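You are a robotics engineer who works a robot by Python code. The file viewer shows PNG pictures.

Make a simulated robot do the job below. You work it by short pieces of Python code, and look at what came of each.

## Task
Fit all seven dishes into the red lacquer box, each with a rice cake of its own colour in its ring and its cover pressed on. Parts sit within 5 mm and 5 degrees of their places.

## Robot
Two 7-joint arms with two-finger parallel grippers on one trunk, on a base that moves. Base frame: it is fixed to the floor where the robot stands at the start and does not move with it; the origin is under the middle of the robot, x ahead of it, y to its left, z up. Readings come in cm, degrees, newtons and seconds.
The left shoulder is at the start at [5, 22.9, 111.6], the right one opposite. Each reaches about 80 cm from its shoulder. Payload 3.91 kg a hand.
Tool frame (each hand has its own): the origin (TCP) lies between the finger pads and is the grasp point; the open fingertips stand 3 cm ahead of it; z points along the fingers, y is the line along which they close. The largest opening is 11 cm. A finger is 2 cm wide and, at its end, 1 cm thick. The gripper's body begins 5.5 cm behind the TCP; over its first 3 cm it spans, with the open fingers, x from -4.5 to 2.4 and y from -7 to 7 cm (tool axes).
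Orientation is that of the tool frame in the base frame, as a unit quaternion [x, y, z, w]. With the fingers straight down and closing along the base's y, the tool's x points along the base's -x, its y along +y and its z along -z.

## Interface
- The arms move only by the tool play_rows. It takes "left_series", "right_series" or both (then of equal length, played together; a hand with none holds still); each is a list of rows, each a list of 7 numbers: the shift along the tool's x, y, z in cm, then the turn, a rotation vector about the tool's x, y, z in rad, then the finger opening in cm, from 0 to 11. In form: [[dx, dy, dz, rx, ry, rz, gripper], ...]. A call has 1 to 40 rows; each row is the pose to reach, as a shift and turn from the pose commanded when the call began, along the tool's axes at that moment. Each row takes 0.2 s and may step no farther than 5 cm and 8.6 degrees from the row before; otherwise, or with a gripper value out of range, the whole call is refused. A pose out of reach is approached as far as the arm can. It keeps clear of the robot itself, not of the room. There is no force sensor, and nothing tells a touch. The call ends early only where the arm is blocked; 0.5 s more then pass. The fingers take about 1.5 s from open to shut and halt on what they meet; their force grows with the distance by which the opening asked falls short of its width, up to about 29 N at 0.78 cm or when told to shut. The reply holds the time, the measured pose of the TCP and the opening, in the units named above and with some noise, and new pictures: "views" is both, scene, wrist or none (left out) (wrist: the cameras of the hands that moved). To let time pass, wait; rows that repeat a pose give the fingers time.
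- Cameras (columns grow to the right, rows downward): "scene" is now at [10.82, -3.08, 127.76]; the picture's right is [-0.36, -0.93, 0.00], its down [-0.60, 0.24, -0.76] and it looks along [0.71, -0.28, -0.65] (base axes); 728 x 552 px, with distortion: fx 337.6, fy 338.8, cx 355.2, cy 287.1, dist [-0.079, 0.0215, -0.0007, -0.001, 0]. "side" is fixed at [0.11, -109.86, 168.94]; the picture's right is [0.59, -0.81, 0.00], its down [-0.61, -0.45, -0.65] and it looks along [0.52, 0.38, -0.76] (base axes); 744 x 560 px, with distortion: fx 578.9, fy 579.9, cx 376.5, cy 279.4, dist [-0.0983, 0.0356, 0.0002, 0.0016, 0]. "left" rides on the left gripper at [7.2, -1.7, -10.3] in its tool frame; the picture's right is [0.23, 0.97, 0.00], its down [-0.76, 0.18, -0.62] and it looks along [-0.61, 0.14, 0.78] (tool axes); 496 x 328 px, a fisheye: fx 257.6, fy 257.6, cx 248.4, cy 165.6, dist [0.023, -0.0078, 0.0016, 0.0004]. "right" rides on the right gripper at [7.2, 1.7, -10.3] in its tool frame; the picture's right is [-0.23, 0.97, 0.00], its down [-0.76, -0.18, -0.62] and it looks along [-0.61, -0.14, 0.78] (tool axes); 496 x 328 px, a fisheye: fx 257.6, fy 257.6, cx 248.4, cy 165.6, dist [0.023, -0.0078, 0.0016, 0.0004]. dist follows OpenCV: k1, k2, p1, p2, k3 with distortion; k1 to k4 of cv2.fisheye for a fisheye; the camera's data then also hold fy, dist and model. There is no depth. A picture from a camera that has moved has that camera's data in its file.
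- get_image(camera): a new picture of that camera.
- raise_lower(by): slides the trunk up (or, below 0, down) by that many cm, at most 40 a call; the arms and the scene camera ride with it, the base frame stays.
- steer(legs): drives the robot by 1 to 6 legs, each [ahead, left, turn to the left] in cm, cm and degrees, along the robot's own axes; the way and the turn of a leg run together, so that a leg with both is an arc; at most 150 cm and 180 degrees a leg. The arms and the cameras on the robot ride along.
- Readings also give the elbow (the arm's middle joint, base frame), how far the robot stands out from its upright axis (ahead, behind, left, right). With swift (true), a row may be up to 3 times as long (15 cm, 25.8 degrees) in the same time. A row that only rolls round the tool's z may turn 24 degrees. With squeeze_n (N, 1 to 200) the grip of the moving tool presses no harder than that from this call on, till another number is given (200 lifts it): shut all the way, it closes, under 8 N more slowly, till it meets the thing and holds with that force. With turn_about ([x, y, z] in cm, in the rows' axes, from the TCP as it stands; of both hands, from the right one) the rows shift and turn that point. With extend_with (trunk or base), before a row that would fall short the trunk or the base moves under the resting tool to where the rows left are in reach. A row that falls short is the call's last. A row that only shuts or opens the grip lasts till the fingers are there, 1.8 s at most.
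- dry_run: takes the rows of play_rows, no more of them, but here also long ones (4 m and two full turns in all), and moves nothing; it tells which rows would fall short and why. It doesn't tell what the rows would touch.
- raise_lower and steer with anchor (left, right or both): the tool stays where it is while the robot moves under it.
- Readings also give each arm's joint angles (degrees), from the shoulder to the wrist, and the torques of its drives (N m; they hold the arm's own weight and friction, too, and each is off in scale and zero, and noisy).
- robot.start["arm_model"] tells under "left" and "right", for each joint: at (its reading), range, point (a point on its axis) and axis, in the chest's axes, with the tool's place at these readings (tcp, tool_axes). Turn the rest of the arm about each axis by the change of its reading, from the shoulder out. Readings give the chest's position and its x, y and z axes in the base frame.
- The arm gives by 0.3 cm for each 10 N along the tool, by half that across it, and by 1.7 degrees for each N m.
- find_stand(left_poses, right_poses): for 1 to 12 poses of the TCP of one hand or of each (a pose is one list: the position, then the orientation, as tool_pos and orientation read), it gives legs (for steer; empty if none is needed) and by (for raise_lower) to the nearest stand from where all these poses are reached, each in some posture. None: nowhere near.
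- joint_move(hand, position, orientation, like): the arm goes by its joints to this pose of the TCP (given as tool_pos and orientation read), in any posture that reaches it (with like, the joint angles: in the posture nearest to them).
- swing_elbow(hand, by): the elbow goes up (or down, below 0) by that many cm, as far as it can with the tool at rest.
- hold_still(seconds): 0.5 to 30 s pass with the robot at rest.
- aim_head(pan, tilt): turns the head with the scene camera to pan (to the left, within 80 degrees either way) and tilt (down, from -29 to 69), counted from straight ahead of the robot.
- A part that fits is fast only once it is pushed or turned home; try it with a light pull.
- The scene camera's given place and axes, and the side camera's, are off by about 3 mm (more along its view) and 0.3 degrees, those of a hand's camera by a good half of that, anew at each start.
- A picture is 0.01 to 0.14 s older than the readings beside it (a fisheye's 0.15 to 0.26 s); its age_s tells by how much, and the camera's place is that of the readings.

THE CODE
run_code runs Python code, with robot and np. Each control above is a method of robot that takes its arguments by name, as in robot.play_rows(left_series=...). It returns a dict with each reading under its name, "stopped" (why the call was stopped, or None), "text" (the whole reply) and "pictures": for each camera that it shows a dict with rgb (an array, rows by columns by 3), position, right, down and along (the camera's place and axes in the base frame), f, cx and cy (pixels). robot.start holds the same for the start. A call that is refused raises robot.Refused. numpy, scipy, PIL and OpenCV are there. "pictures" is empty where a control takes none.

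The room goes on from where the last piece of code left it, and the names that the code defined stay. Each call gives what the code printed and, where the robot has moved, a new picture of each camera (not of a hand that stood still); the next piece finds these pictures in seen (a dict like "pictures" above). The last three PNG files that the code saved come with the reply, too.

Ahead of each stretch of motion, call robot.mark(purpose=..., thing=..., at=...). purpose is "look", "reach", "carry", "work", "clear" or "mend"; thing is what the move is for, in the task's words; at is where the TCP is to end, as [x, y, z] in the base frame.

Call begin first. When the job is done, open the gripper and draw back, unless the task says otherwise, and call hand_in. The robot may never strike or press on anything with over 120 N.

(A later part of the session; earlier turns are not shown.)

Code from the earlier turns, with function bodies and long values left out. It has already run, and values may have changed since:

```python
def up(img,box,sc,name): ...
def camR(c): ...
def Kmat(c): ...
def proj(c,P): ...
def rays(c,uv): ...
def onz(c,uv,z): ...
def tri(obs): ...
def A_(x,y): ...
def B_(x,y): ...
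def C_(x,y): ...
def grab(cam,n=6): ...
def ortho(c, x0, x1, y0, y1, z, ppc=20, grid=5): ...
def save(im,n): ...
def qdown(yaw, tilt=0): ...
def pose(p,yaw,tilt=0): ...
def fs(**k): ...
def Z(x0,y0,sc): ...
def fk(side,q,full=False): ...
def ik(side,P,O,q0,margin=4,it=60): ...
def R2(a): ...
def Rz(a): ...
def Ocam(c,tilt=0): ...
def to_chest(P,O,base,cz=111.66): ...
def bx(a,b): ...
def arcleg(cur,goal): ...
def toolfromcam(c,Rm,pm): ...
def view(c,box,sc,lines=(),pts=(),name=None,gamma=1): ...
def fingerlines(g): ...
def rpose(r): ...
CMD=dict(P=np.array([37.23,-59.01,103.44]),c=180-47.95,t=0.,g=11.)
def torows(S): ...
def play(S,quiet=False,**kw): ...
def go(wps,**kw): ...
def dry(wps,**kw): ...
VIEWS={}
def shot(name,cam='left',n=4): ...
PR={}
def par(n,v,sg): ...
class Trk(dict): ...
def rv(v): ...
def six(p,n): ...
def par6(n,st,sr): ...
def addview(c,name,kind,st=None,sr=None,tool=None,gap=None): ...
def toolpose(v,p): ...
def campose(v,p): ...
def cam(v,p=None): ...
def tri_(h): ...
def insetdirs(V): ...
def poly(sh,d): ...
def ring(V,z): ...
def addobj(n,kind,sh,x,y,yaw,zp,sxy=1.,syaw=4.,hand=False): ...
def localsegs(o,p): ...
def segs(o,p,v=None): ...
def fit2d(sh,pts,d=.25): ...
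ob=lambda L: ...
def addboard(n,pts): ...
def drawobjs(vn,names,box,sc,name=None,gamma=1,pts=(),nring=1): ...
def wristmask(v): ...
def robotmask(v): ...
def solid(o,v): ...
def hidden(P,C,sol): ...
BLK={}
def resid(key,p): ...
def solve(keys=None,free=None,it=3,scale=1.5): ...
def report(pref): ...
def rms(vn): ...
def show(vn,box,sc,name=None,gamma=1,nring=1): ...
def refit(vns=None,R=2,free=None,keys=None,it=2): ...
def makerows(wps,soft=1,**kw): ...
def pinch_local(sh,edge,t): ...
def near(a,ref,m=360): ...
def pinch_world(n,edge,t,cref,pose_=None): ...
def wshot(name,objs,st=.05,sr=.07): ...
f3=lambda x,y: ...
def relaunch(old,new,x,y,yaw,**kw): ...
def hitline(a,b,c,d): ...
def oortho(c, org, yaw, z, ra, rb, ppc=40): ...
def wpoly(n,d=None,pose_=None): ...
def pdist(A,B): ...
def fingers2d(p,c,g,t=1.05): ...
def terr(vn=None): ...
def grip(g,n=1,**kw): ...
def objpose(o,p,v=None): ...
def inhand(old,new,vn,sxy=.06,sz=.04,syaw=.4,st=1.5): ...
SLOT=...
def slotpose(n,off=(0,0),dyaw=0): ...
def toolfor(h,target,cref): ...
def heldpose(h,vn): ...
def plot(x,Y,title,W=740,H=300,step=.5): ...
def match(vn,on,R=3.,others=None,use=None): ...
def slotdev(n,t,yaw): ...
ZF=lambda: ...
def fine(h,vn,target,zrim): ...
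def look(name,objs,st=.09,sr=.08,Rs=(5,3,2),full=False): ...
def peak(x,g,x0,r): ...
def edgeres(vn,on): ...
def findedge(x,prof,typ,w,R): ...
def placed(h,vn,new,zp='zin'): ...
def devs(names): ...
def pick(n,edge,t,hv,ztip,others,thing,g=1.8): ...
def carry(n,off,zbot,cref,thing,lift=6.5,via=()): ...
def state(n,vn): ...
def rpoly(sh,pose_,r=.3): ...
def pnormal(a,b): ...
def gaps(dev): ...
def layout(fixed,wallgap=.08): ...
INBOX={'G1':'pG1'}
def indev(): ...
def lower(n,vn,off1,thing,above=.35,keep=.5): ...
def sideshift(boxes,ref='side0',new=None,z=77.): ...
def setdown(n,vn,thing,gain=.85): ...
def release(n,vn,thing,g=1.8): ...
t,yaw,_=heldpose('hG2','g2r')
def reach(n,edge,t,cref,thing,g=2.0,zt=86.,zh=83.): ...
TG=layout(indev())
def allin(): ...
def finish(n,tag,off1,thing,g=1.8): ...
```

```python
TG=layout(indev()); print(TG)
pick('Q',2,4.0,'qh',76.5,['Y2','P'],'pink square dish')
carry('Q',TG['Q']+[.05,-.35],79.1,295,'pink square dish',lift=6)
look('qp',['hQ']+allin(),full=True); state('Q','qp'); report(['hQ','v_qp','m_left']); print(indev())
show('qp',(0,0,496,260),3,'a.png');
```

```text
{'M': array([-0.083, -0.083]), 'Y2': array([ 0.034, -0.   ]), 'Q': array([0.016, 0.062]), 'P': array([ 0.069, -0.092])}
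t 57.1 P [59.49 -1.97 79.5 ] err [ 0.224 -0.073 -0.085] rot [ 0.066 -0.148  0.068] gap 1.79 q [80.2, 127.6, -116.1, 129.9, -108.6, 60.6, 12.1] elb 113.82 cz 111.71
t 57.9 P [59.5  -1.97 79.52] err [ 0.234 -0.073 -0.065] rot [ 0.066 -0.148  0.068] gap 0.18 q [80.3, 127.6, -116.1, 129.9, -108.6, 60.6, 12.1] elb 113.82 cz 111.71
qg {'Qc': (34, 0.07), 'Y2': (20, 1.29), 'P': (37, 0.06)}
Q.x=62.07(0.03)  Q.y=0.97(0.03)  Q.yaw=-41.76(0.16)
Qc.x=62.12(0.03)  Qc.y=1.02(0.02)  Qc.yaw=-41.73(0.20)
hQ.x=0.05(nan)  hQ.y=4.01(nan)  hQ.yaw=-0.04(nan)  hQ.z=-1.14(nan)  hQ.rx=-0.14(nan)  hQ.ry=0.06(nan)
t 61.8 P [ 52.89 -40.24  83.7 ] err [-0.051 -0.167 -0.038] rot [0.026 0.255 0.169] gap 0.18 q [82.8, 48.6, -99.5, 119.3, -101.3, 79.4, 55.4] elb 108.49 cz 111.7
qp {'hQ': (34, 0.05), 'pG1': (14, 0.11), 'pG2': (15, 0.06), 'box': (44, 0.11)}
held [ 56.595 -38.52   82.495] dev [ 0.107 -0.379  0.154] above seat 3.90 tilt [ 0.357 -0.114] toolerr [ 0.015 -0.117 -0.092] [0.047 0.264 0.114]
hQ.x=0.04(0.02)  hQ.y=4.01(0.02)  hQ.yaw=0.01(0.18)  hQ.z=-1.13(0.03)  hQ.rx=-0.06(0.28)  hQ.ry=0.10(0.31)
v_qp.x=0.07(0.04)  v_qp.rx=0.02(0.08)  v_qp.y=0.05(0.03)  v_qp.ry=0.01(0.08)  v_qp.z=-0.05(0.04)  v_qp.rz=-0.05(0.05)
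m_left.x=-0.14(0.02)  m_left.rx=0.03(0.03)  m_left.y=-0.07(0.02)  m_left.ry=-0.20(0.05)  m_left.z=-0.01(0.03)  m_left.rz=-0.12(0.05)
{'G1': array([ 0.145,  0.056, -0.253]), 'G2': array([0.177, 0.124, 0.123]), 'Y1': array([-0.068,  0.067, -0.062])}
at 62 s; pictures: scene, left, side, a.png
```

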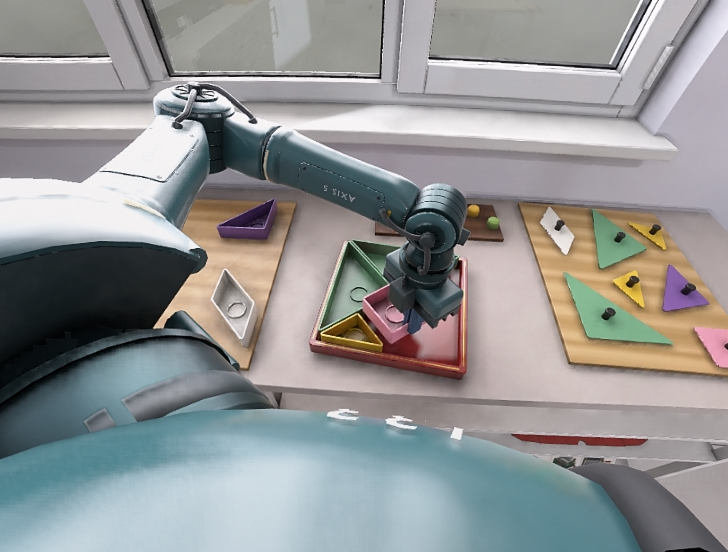

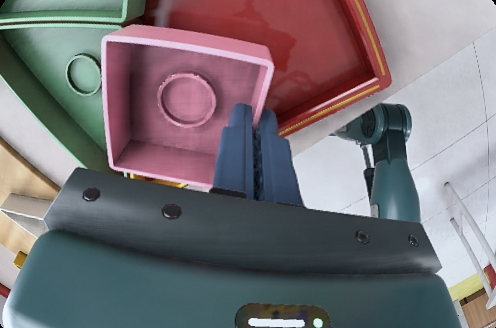

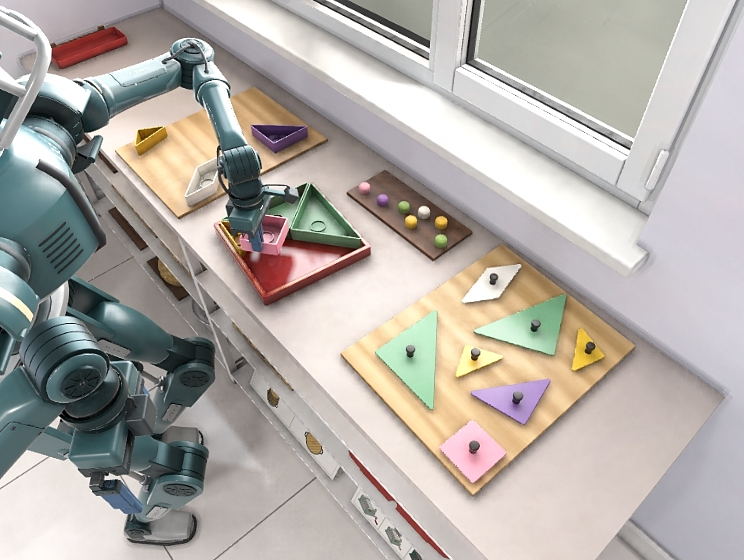

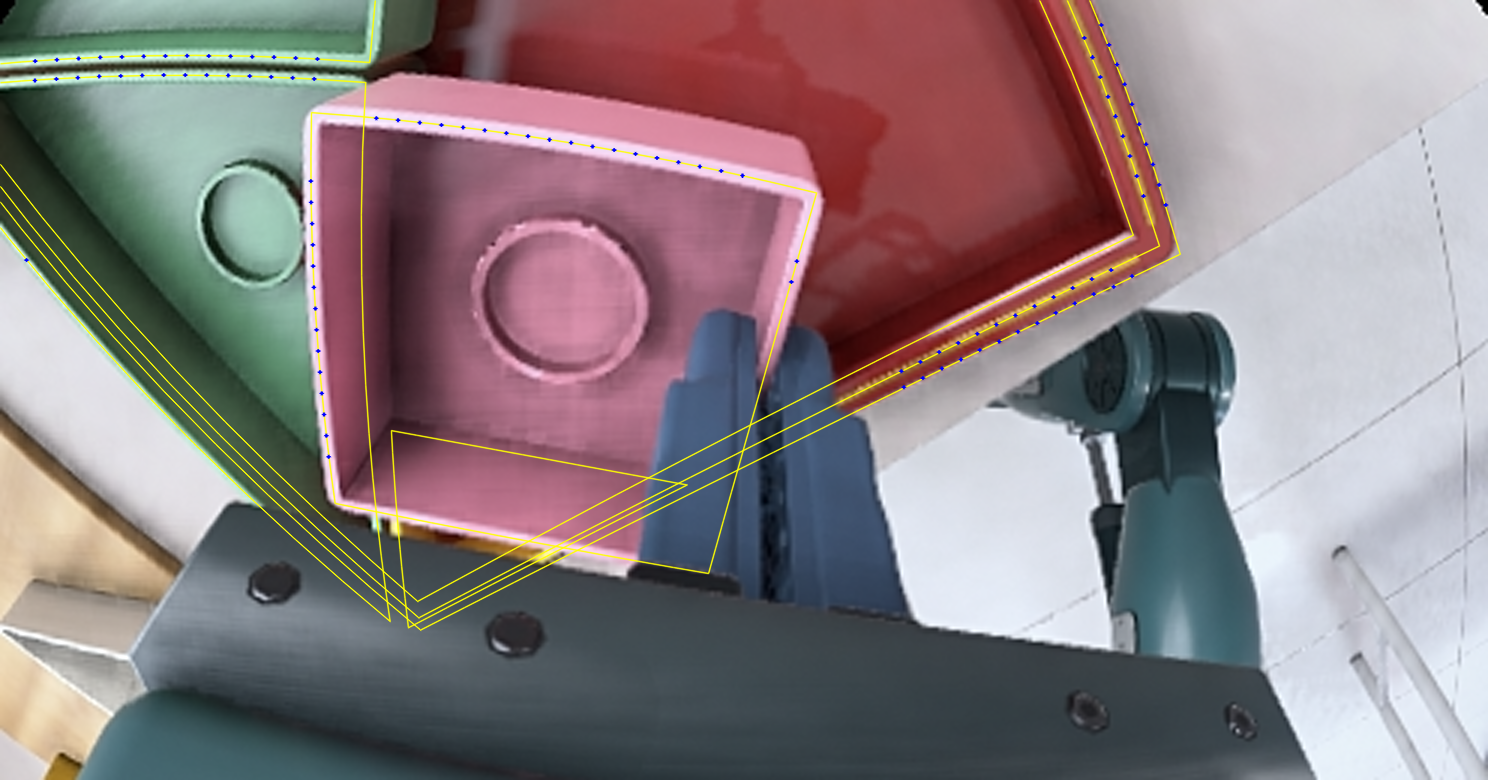

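```python
TG=layout(indev())
finish('Q','q',[.05,-.33],'pink square dish',1.7)
show('qs',(0,0,496,260),3,'b.png')
reach('Y2',1,5.4,363,'second small yellow dish')
look('y2h',['Y2','bD'],full=True); report(['Y2','v_y2h'])
show('y2h',(0,0,496,260),3,'a.png');
```

```text
t 63.5 P [ 53.   -39.86  80.03] err [ 0.005 -0.102 -0.109] rot [ 0.062  0.097 -0.148] gap 0.18 q [78.7, 48.3, -101.7, 117.4, -106.3, 75.9, 54.9] elb 107.01 cz 111.7
qq {'hQ': (34, 0.04), 'pG1': (11, 0.05), 'pG2': (23, 0.08), 'box': (54, 0.07)}
held [ 56.766 -38.138  78.996] dev [ 0.138  0.039 -0.158] above seat 0.40 tilt [ 0.194 -0.145] toolerr [ 0.122 -0.029 -0.002] [ 0.071  0.084 -0.128]
step [-0.1    0.053 -0.433] 0.15828170930353735
t 64.6 P [ 52.88 -39.8   79.8 ] err [-0.03  -0.087  0.094] rot [ 0.061  0.097 -0.306] gap 0.18 q [78.2, 48.1, -101.9, 117.4, -107.0, 75.6, 55.1] elb 107.04 cz 111.7
qr {'hQ': (34, 0.07), 'pG1': (9, 0.06), 'pG2': (22, 0.07), 'box': (56, 0.06)}
held [ 56.636 -38.085  78.598] dev [-0.003  0.045 -0.148] above seat 0.01 tilt [ 0.168 -0.179] toolerr [ 0.076 -0.021  0.029] [ 0.075  0.082 -0.285]
target [0.018 0.063]
t 65.6 P [ 52.92 -39.8   79.66] err [ 0.01  -0.087 -0.046] rot [ 0.061  0.097 -0.306] gap 1.68 q [78.1, 48.1, -102.0, 117.3, -107.2, 75.5, 55.2] elb 106.69 cz 111.7
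qs {'pG1': (9, 0.03), 'pG2': (18, 0.06), 'pQ': (44, 0.05), 'box': (55, 0.06)}
{'G1': array([ 0.144,  0.06 , -0.238]), 'G2': array([0.177, 0.123, 0.074]), 'Y1': array([-0.07 ,  0.066, -0.057]), 'Q': array([-0.001,  0.045, -0.197])}
{'G1-G2': 0.13, 'G2-Y1': 0.33, 'G2-Q': 0.3, 'Y1-Q': 0.2, 'G1|': -0.04, 'G2|': 0.02, 'Y1|': 0.09, 'Q|': 0.33}
t 69.9 P [66.98 14.54 82.97] err [ 0.148  0.119 -0.03 ] rot [-0.118  0.111 -0.129] gap 1.95 q [84.3, 133.8, -107.3, 98.8, -89.1, 68.5, 15.1] elb 112.95 cz 111.66
y2h {'Y2': (33, 0.07), 'bD': (35, 0.15)}
Y2.x=66.78(0.04)  Y2.y=16.69(0.04)  Y2.yaw=93.27(0.18)
v_y2h.x=-0.10(0.05)  v_y2h.rx=-0.04(0.06)  v_y2h.y=-0.02(0.04)  v_y2h.ry=0.03(0.08)  v_y2h.z=0.05(0.04)  v_y2h.rz=0.01(0.08)
at 70 s; pictures: scene, left, side, b.png, a.png
```

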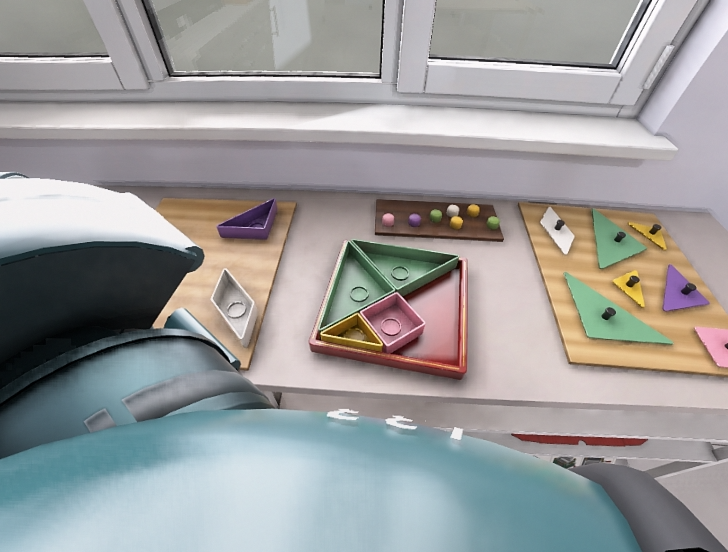

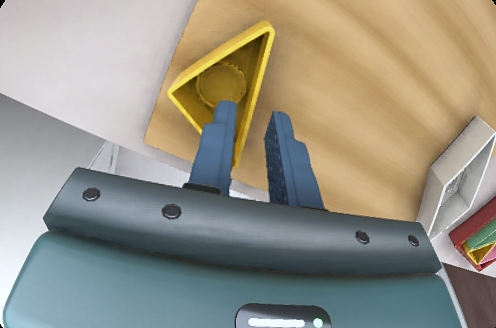

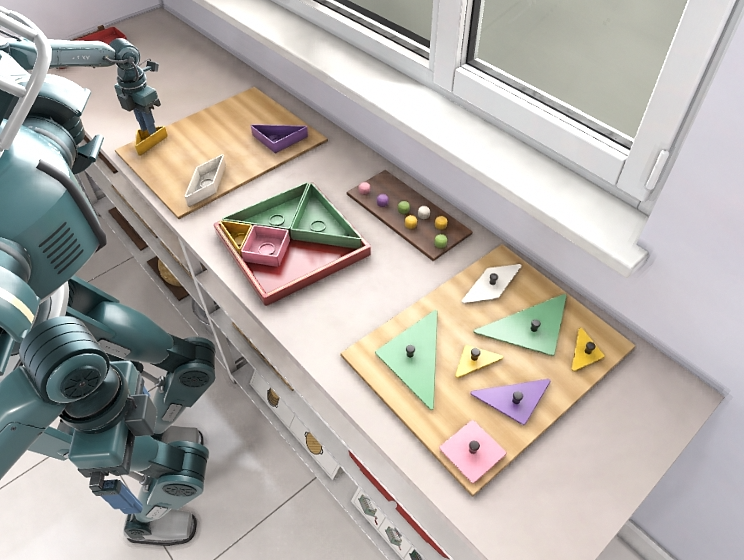

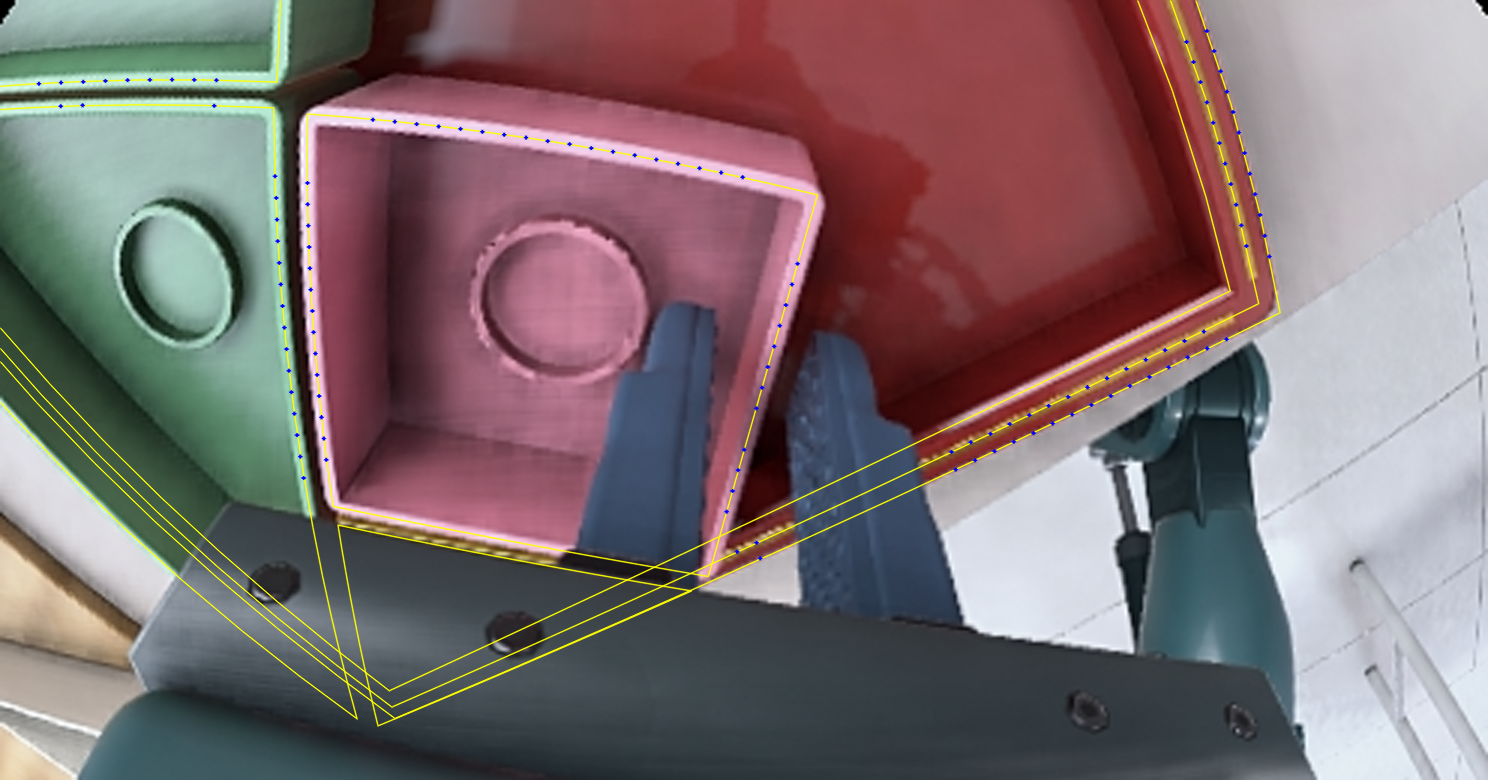

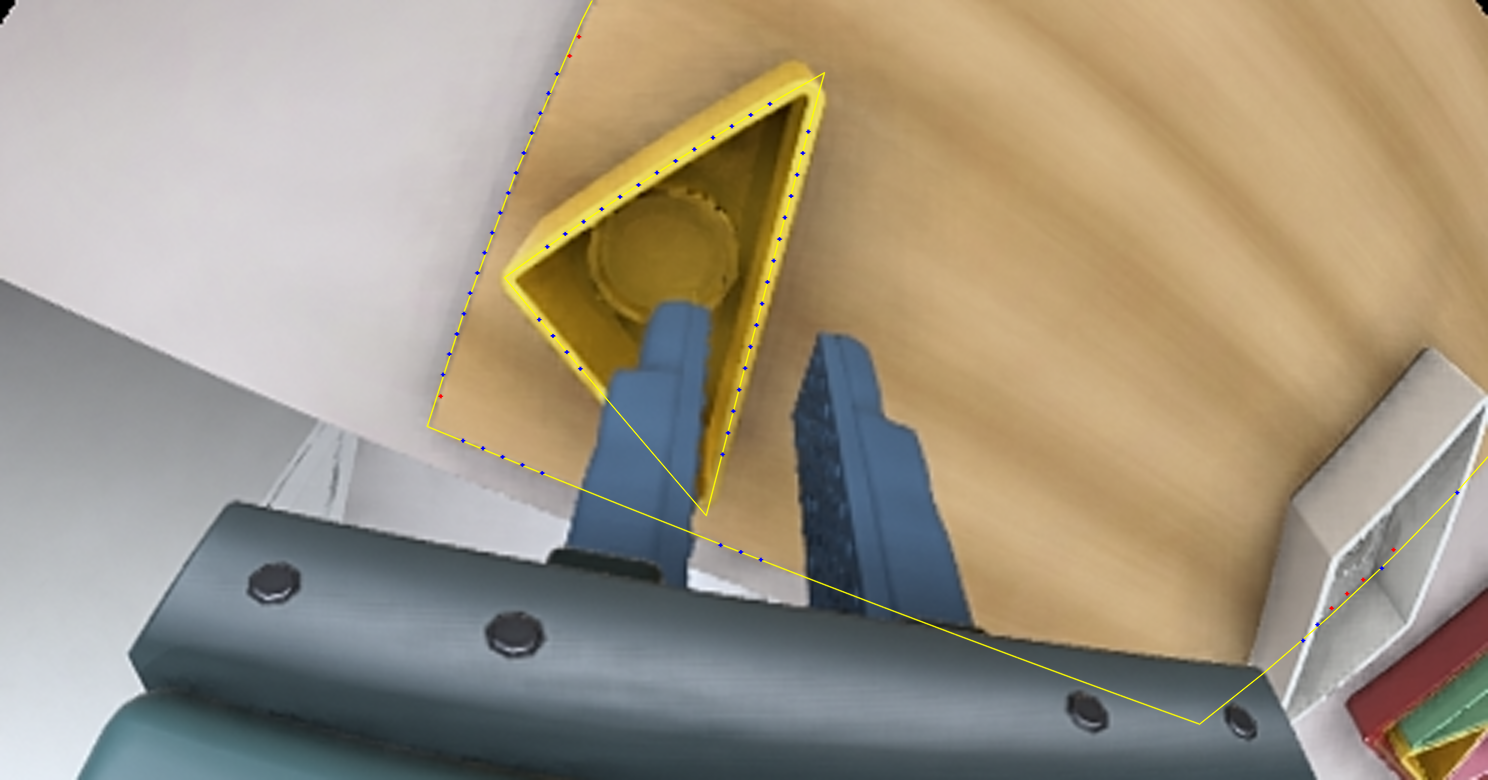

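```python
TG=layout(indev()); print(TG)
pick('Y2',1,5.4,'y2h',76.5,[],'second small yellow dish')
carry('Y2',TG['Y2']+[0,-.4],79.1,340,'second small yellow dish',lift=6)
look('y2p',['hY2']+allin(),full=True); state('Y2','y2p'); report(['hY2','v_y2p']); print(indev())
show('y2p',(0,0,496,260),3,'a.png');
```

```text
{'M': array([-0.089, -0.089]), 'Y2': array([ 0.049, -0.007]), 'P': array([ 0.072, -0.096])}
t 71.3 P [66.83 14.45 79.54] err [0.041 0.118 0.052] rot [-0.121  0.226  0.165] gap 1.81 q [86.7, 131.9, -114.1, 96.8, -90.9, 63.6, 16.1] elb 111.91 cz 111.73
t 72.3 P [66.84 14.44 79.53] err [0.051 0.108 0.042] rot [-0.007  0.229  0.165] gap 0.2 q [86.7, 131.9, -114.1, 96.8, -90.9, 63.6, 16.1] elb 111.91 cz 111.73
y2g {'Y2c': (31, 0.04)}
Y2.x=66.78(0.04)  Y2.y=16.69(0.04)  Y2.yaw=93.27(0.18)
Y2c.x=66.84(0.09)  Y2c.y=16.69(0.09)  Y2c.yaw=93.58(0.23)
hY2.x=0.14(nan)  hY2.y=2.25(nan)  hY2.yaw=90.03(nan)  hY2.z=-1.13(nan)  hY2.rx=-0.00(nan)  hY2.ry=-0.23(nan)
t 77.5 P [ 59.94 -46.12  83.56] err [-0.127 -0.167 -0.167] rot [ 0.073 -0.246  0.233] gap 0.2 q [83.3, 42.5, -97.4, 98.7, -97.0, 79.1, 85.4] elb 108.45 cz 111.73
y2p {'hY2': (31, 0.04), 'pG1': (20, 0.09), 'pG2': (28, 0.09), 'pY1': (4, 0.06), 'pQ': (11, 0.08), 'box': (53, 0.07)}
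held [ 60.9   -43.896  82.54 ] dev [-0.014 -0.431  0.197] above seat 3.96 tilt [-0.432 -0.024] toolerr [-0.074 -0.027 -0.074] [ 0.088 -0.255  0.255]
hY2.x=0.15(0.02)  hY2.y=2.26(0.02)  hY2.yaw=89.97(0.19)  hY2.z=-1.12(0.03)  hY2.rx=-0.00(0.32)  hY2.ry=-0.19(0.32)
v_y2p.x=0.05(0.03)  v_y2p.rx=0.02(0.07)  v_y2p.y=0.14(0.03)  v_y2p.ry=-0.01(0.07)  v_y2p.z=0.09(0.03)  v_y2p.rz=0.02(0.05)
{'G1': array([ 0.147,  0.054, -0.225]), 'G2': array([0.18 , 0.126, 0.061]), 'Y1': array([-0.071,  0.086, -0.045]), 'Q': array([-0.001,  0.04 , -0.193])}
at 78 s; pictures: scene, left, side, a.png
```

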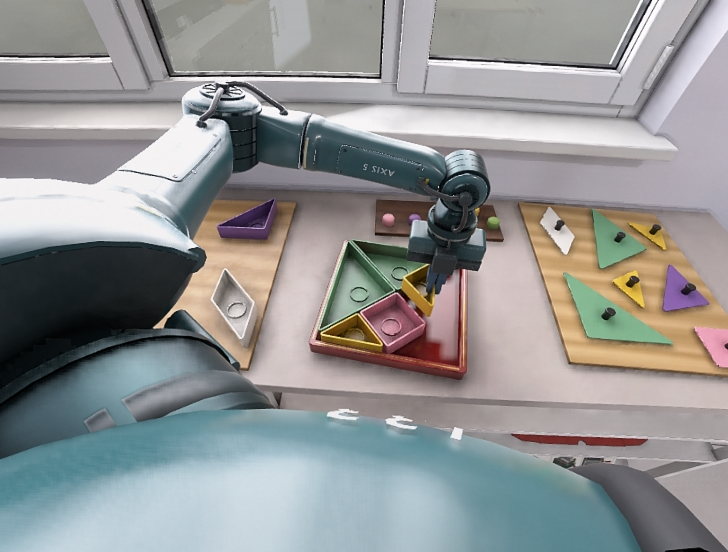

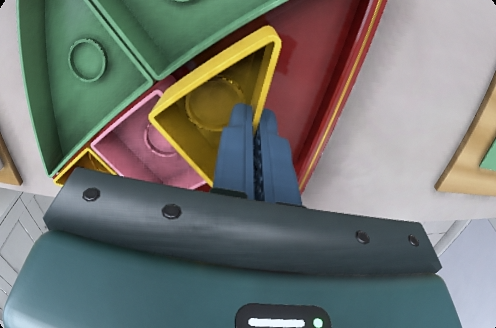

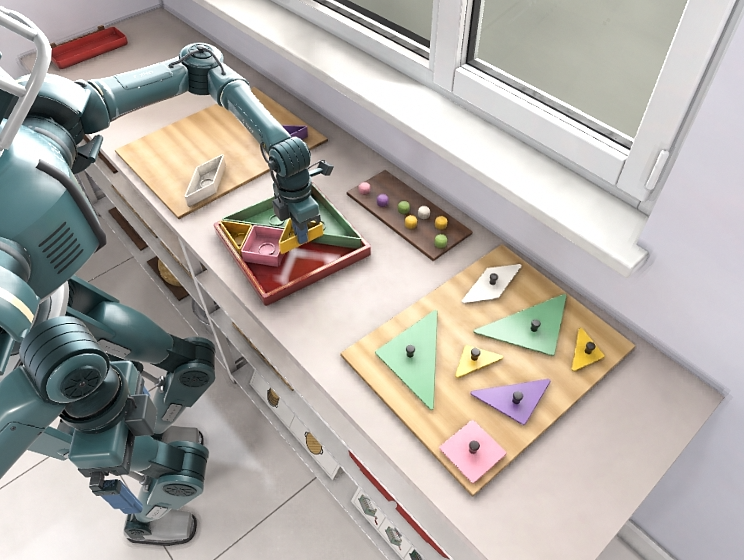

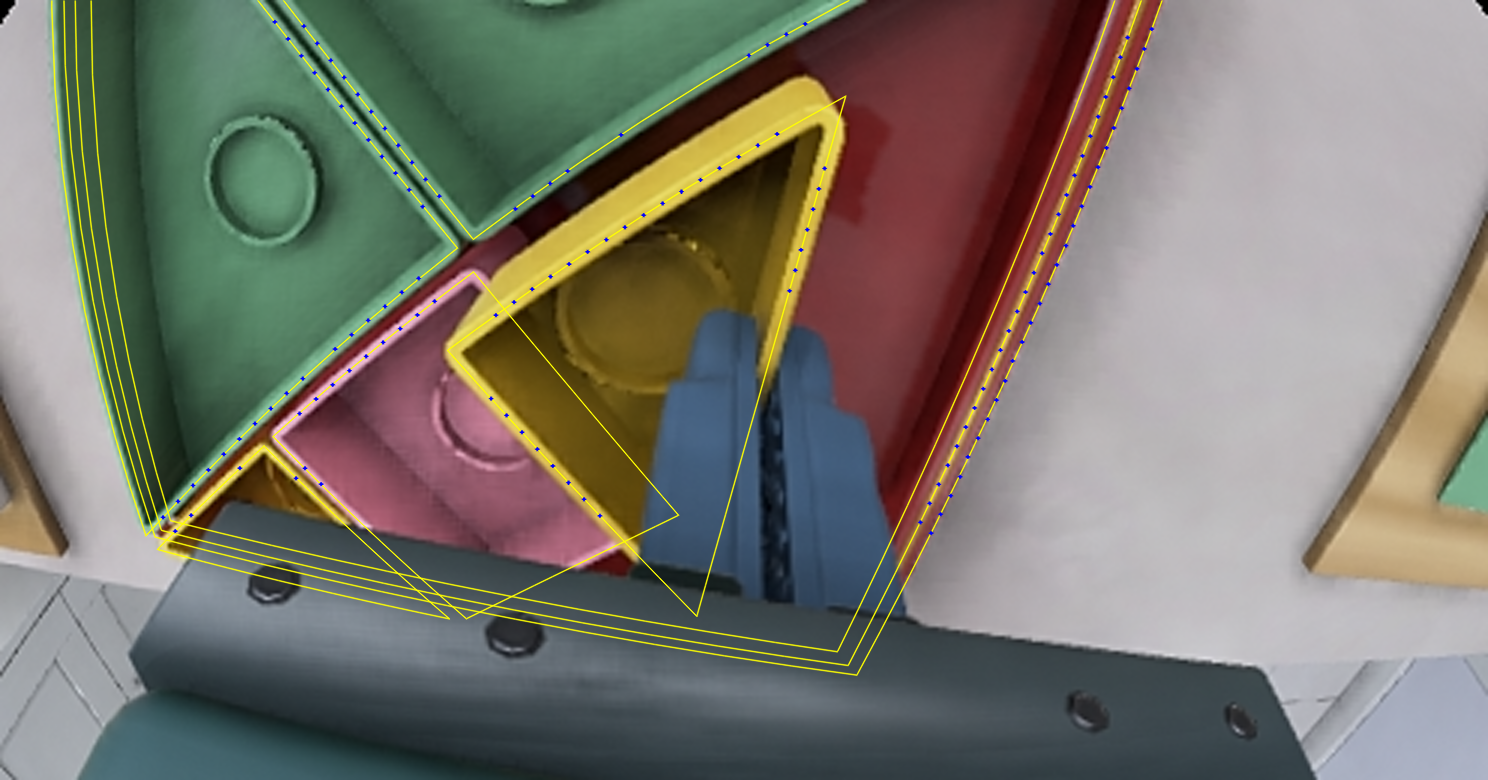

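```python
TG=layout(indev()); TG['Y2']=TG['Y2']+[0,.04]
finish('Y2','y2',[0,-.33],'second small yellow dish',1.7)
show('y2s',(0,0,496,260),3,'b.png')
reach('P',2,-3.8,350,'white dish',g=1.8)
look('ph',['P','M','bD'],full=True); report(['P','v_ph'])
show('ph',(0,0,496,260),3,'a.png');
```

```text
t 79.2 P [ 60.28 -45.71  80.02] err [ 0.067 -0.082 -0.063] rot [ 0.073 -0.246  0.302] gap 0.2 q [79.6, 42.1, -98.9, 96.9, -100.1, 75.5, 84.9] elb 107.07 cz 111.73
y2q {'hY2': (31, 0.07), 'pG1': (39, 0.08), 'pG2': (30, 0.07), 'pQ': (17, 0.05), 'box': (61, 0.06)}
held [ 61.143 -43.557  78.965] dev [ 0.1   -0.029  0.185] above seat 0.38 tilt [-0.431 -0.019] toolerr [ 0.026 -0.013 -0.007] [ 0.077 -0.26   0.321]
step [-0.032  0.077 -0.412] -0.18477582971837592
t 80.1 P [ 60.16 -45.59  79.69] err [-0.026 -0.027  0.019] rot [ 0.093 -0.133 -0.097] gap 0.2 q [79.2, 42.0, -99.0, 96.7, -100.3, 75.1, 84.4] elb 106.57 cz 111.73
y2r {'hY2': (31, 0.05), 'pG1': (40, 0.08), 'pG2': (29, 0.11), 'pQ': (16, 0.02), 'box': (60, 0.09)}
held [ 61.08  -43.539  78.653] dev [ 0.033 -0.034 -0.335] above seat 0.07 tilt [-0.316 -0.033] toolerr [-0.026 -0.052  0.094] [ 0.099 -0.16  -0.008]
target [0.051 0.031]
t 80.9 P [ 60.05 -45.59  79.58] err [-0.136 -0.027 -0.091] rot [ 0.093 -0.133 -0.097] gap 1.69 q [79.1, 41.9, -99.0, 96.6, -100.4, 75.0, 84.4] elb 106.57 cz 111.73
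y2s {'pG1': (41, 0.05), 'pG2': (29, 0.12), 'pQ': (12, 0.04), 'pY2': (38, 0.05), 'box': (60, 0.06)}
{'G1': array([ 0.145,  0.049, -0.237]), 'G2': array([0.182, 0.13 , 0.037]), 'Y1': array([-0.071,  0.09 , -0.062]), 'Q': array([-0.001,  0.043, -0.166]), 'Y2': array([ 0.048, -0.03 , -0.416])}
{'G1-G2': 0.14, 'G1-Y2': 0.26, 'G2-Y1': 0.33, 'G2-Q': 0.31, 'Y1-Q': 0.22, 'Q-Y2': 0.2, 'G1|': -0.04, 'G2|': 0.02, 'Y1|': 0.08, 'Q|': 0.32, 'Y2|': 6.09}
t 84.2 P [ 59.78 -13.2   83.01] err [0.105 0.058 0.01 ] rot [-0.228  0.024  0.084] gap 1.69 q [80.1, 109.1, -105.6, 136.2, -106.3, 70.5, 65.6] elb 112.5 cz 111.66
ph {'P': (28, 0.07), 'bD': (48, 0.24)}
P.x=64.29(0.02)  P.y=-10.11(0.02)  P.yaw=33.20(0.07)
v_ph.x=0.17(0.03)  v_ph.rx=-0.02(0.07)  v_ph.y=-0.04(0.03)  v_ph.ry=-0.05(0.08)  v_ph.z=0.02(0.04)  v_ph.rz=-0.03(0.07)
at 84 s; pictures: scene, left, side, b.png, a.png
```

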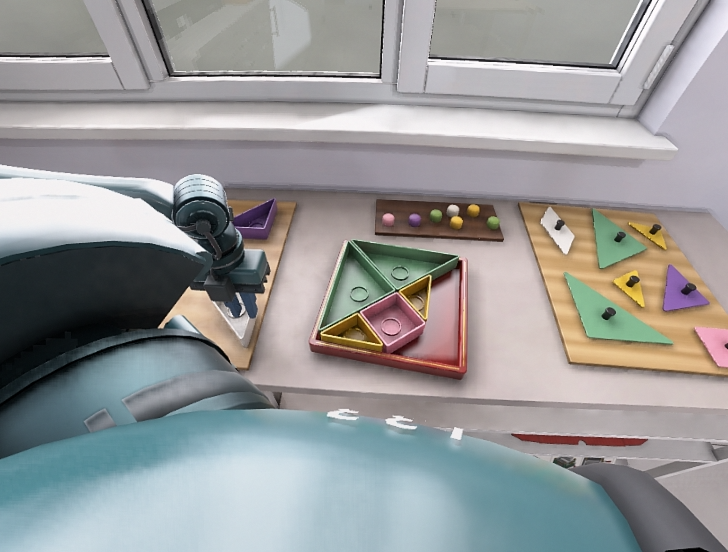

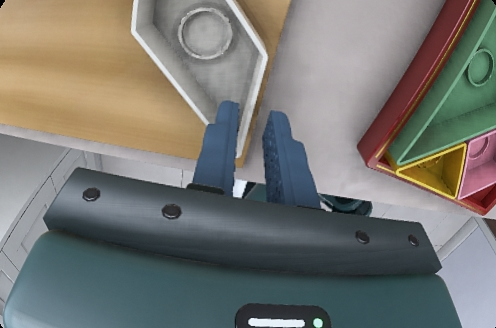

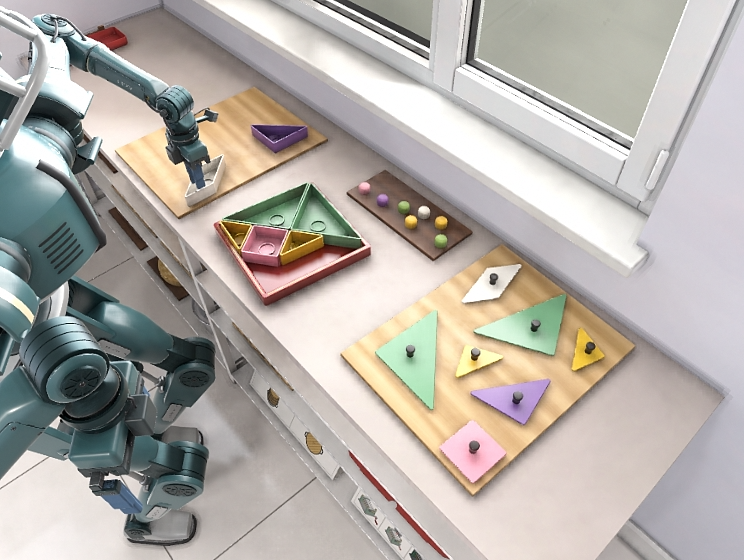

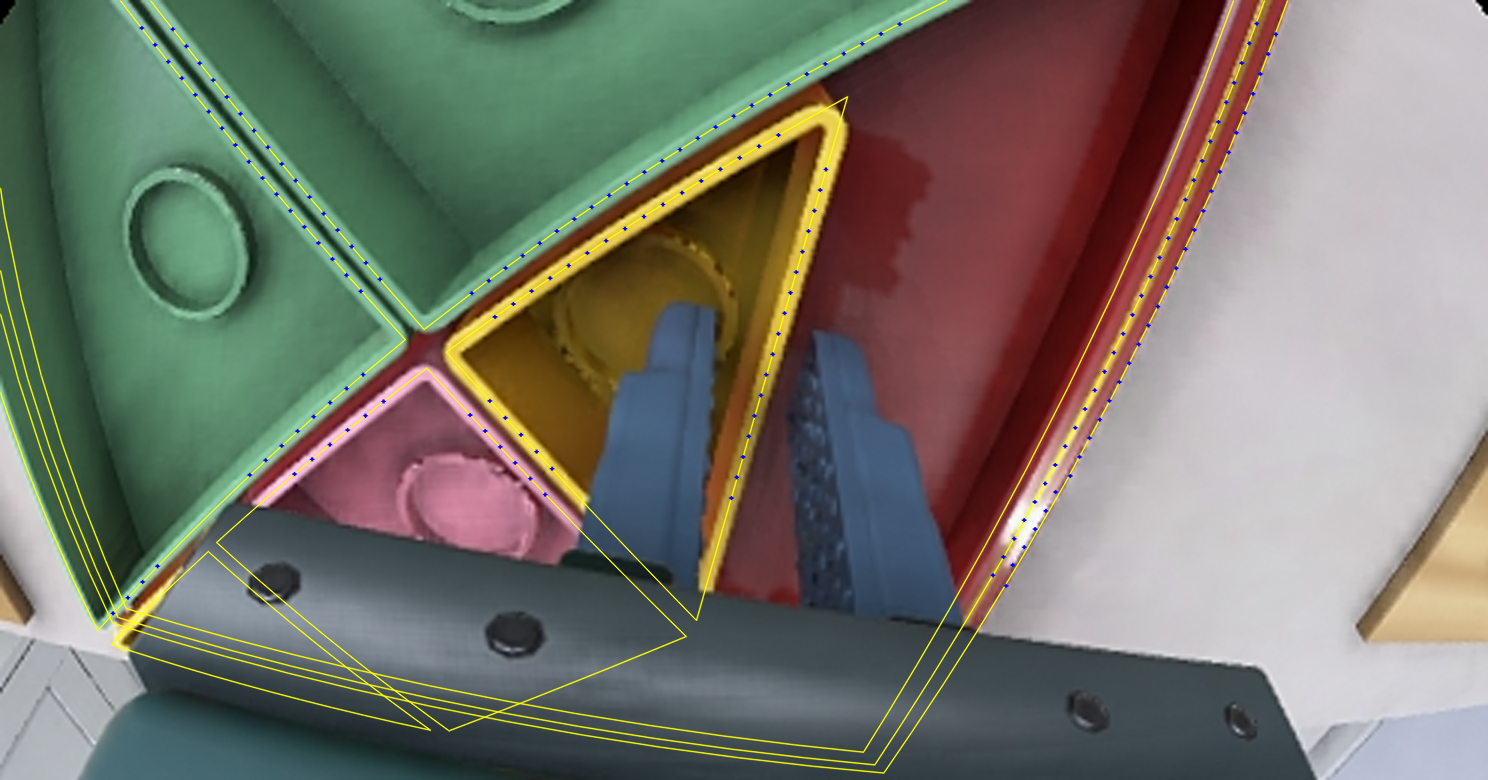

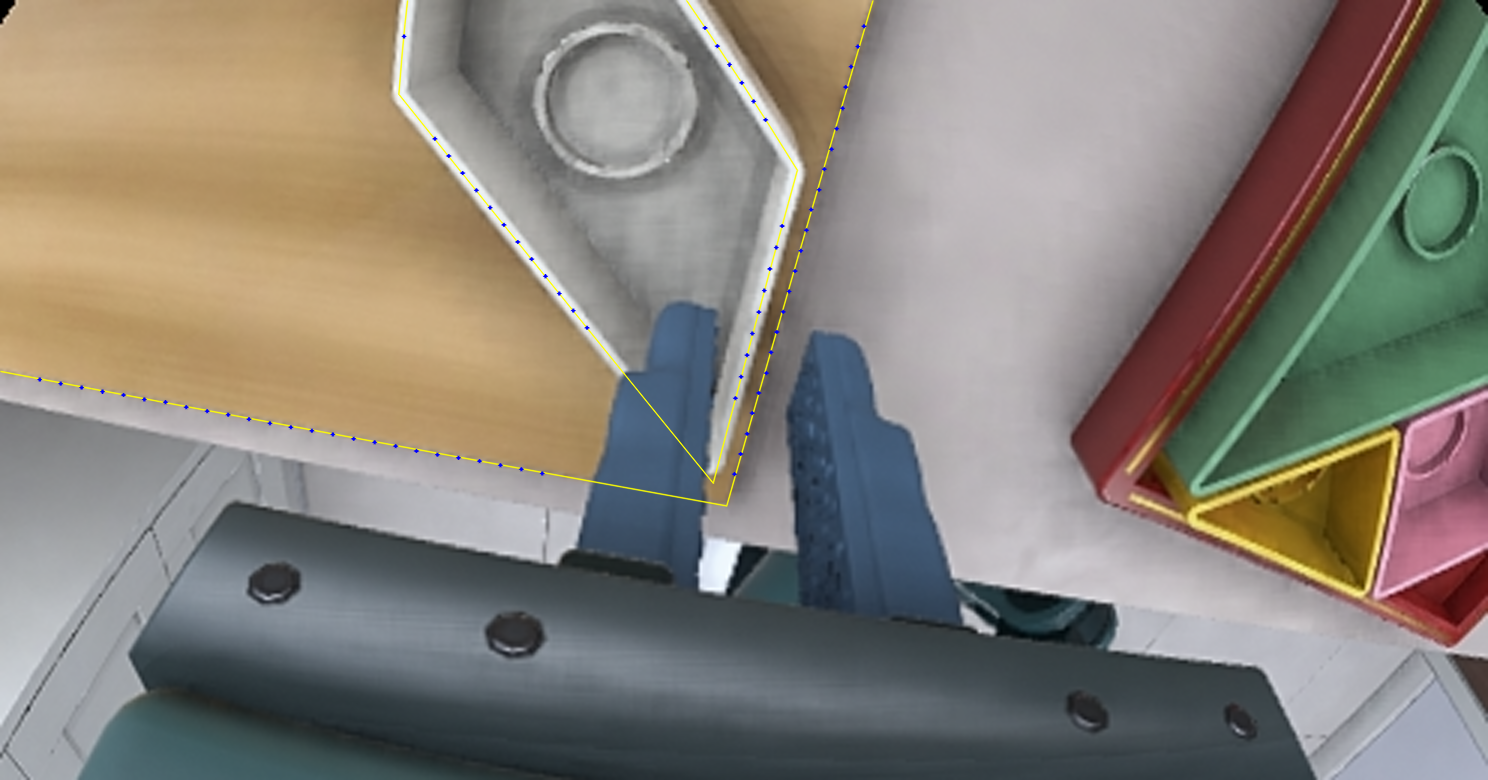

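```python
TG=layout(indev()); print(TG)
pick('P',2,-3.8,'ph',76.6,[],'white dish',g=1.6)
carry('P',TG['P']+[-.4,-.1],79.0,295,'white dish',lift=6)
look('pp',['hP']+allin(),full=True); state('P','pp'); report(['hP','v_pp']); print(indev())
show('pp',(0,0,496,260),3,'a.png');
```

```text
{'M': array([-0.089, -0.089]), 'P': array([ 0.098, -0.127])}
t 85.5 P [ 59.42 -13.32  79.46] err [ 0.036 -0.046 -0.127] rot [-0.102  0.126  0.15 ] gap 1.69 q [76.9, 105.4, -110.6, 133.9, -111.9, 64.0, 69.1] elb 112.49 cz 111.66
t 86.2 P [ 59.42 -13.32  79.44] err [ 0.036 -0.046 -0.147] rot [-0.102  0.126  0.15 ] gap 0.24 q [76.8, 105.4, -110.6, 133.9, -112.0, 64.0, 69.2] elb 112.49 cz 111.66
pg {'Pc': (30, 0.05)}
P.x=64.29(0.02)  P.y=-10.11(0.02)  P.yaw=33.20(0.07)
Pc.x=64.22(0.09)  Pc.y=-10.21(0.09)  Pc.yaw=33.35(0.22)
hP.x=4.08(nan)  hP.y=4.02(nan)  hP.yaw=45.06(nan)  hP.z=-1.25(nan)  hP.rx=0.11(nan)  hP.ry=-0.10(nan)
t 90.0 P [ 56.53 -47.79  83.65] err [ 0.252  0.007 -0.102] rot [0.062 0.097 0.032] gap 0.24 q [82.6, 38.0, -96.6, 100.0, -97.7, 80.0, 45.9] elb 108.21 cz 111.67
pp {'hP': (30, 0.06), 'pG1': (29, 0.07), 'pG2': (21, 0.11), 'pQ': (10, 0.07), 'pY2': (14, 0.05), 'box': (39, 0.12)}
held [ 61.796 -49.753  82.425] dev [-0.178 -0.137 -0.246] above seat 3.85 tilt [ 0.126 -0.025] toolerr [ 0.153  0.042 -0.058] [ 0.023  0.15  -0.056]
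hP.x=4.08(0.02)  hP.y=4.02(0.02)  hP.yaw=44.88(0.22)  hP.z=-1.26(0.03)  hP.rx=0.02(0.29)  hP.ry=-0.01(0.30)
v_pp.x=-0.10(0.03)  v_pp.rx=-0.04(0.07)  v_pp.y=0.04(0.03)  v_pp.ry=0.05(0.06)  v_pp.z=0.04(0.02)  v_pp.rz=-0.09(0.05)
{'G1': array([ 0.147,  0.058, -0.226]), 'G2': array([0.185, 0.14 , 0.05 ]), 'Y1': array([-0.075,  0.105, -0.075]), 'Q': array([ 0.004,  0.052, -0.135]), 'Y2': array([ 0.057, -0.021, -0.443])}
at 90 s; pictures: scene, left, side, a.png
```

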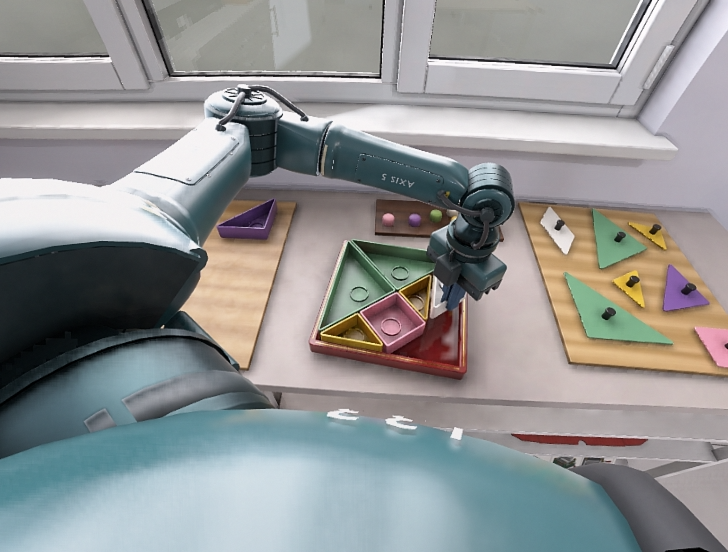

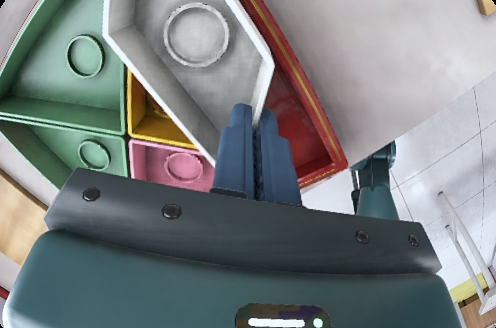

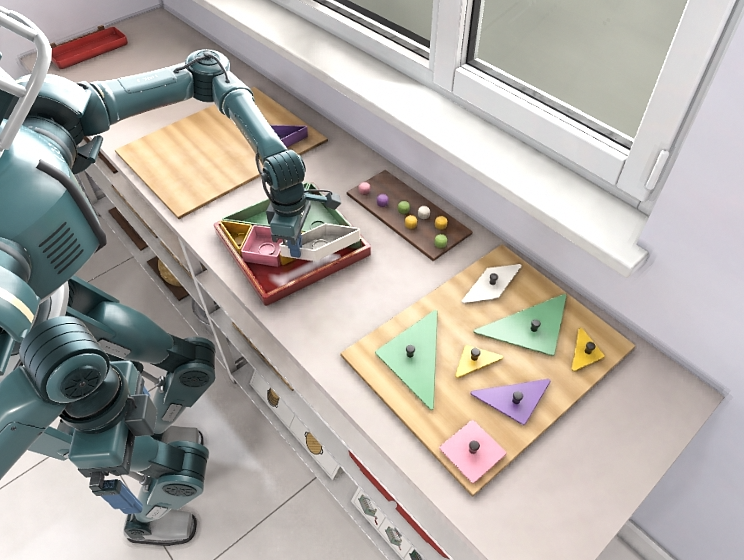

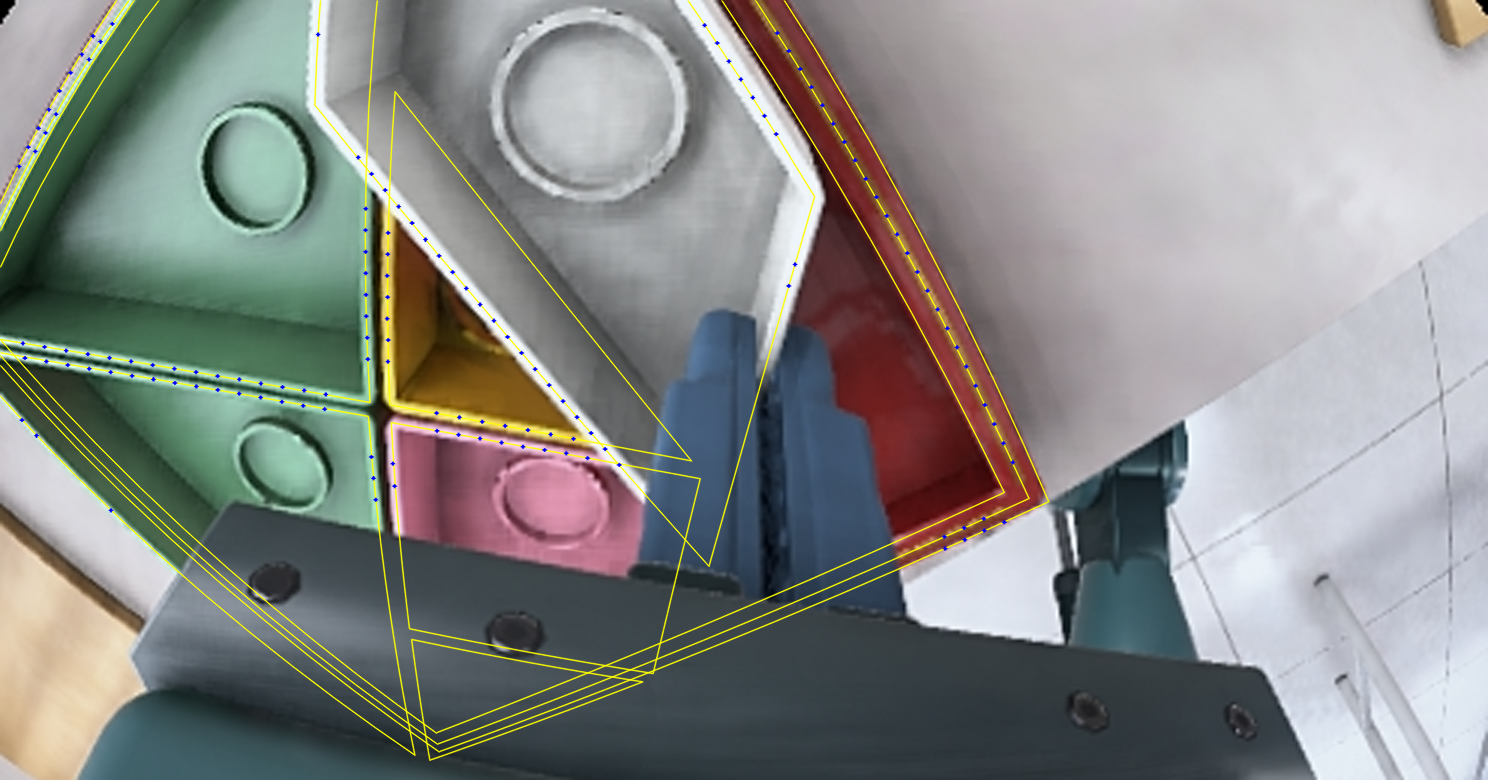

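```python
TG=layout(indev()); TG['P']=np.array([.12,-.09])
lower('P','pp',np.array([-.33,0]),'white dish')
look('pq',['hP']+allin()); state('P','pq'); print(indev()); print(sideshift([(364,240,378,262),(345,185,362,202)]))
show('pq',(0,0,496,260),3,'a.png');
```

```text
t 91.7 P [ 56.53 -47.78  79.97] err [-0.034  0.048 -0.25 ] rot [ 0.061  0.097 -0.187] gap 0.24 q [80.4, 36.9, -99.9, 97.5, -100.0, 75.5, 45.6] elb 106.89 cz 111.67
pq {'hP': (30, 0.04), 'pG1': (33, 0.12), 'pG2': (13, 0.1), 'pY2': (37, 0.24), 'box': (58, 0.17)}
held [ 62.019 -49.697  78.845] dev [ 0.013 -0.007 -0.191] above seat 0.27 tilt [ 0.098 -0.073] toolerr [ 0.089  0.125 -0.109] [ 0.059  0.112 -0.221]
{'G1': array([ 0.147,  0.057, -0.231]), 'G2': array([0.185, 0.141, 0.055]), 'Y1': array([-0.075,  0.105, -0.076]), 'Q': array([ 0.004,  0.052, -0.135]), 'Y2': array([ 0.06 , -0.018, -0.466])}
[([-0.002, -0.003], 0.999), ([-0.004, 0.006], 0.996)]
at 92 s; pictures: scene, left, side, a.png
```

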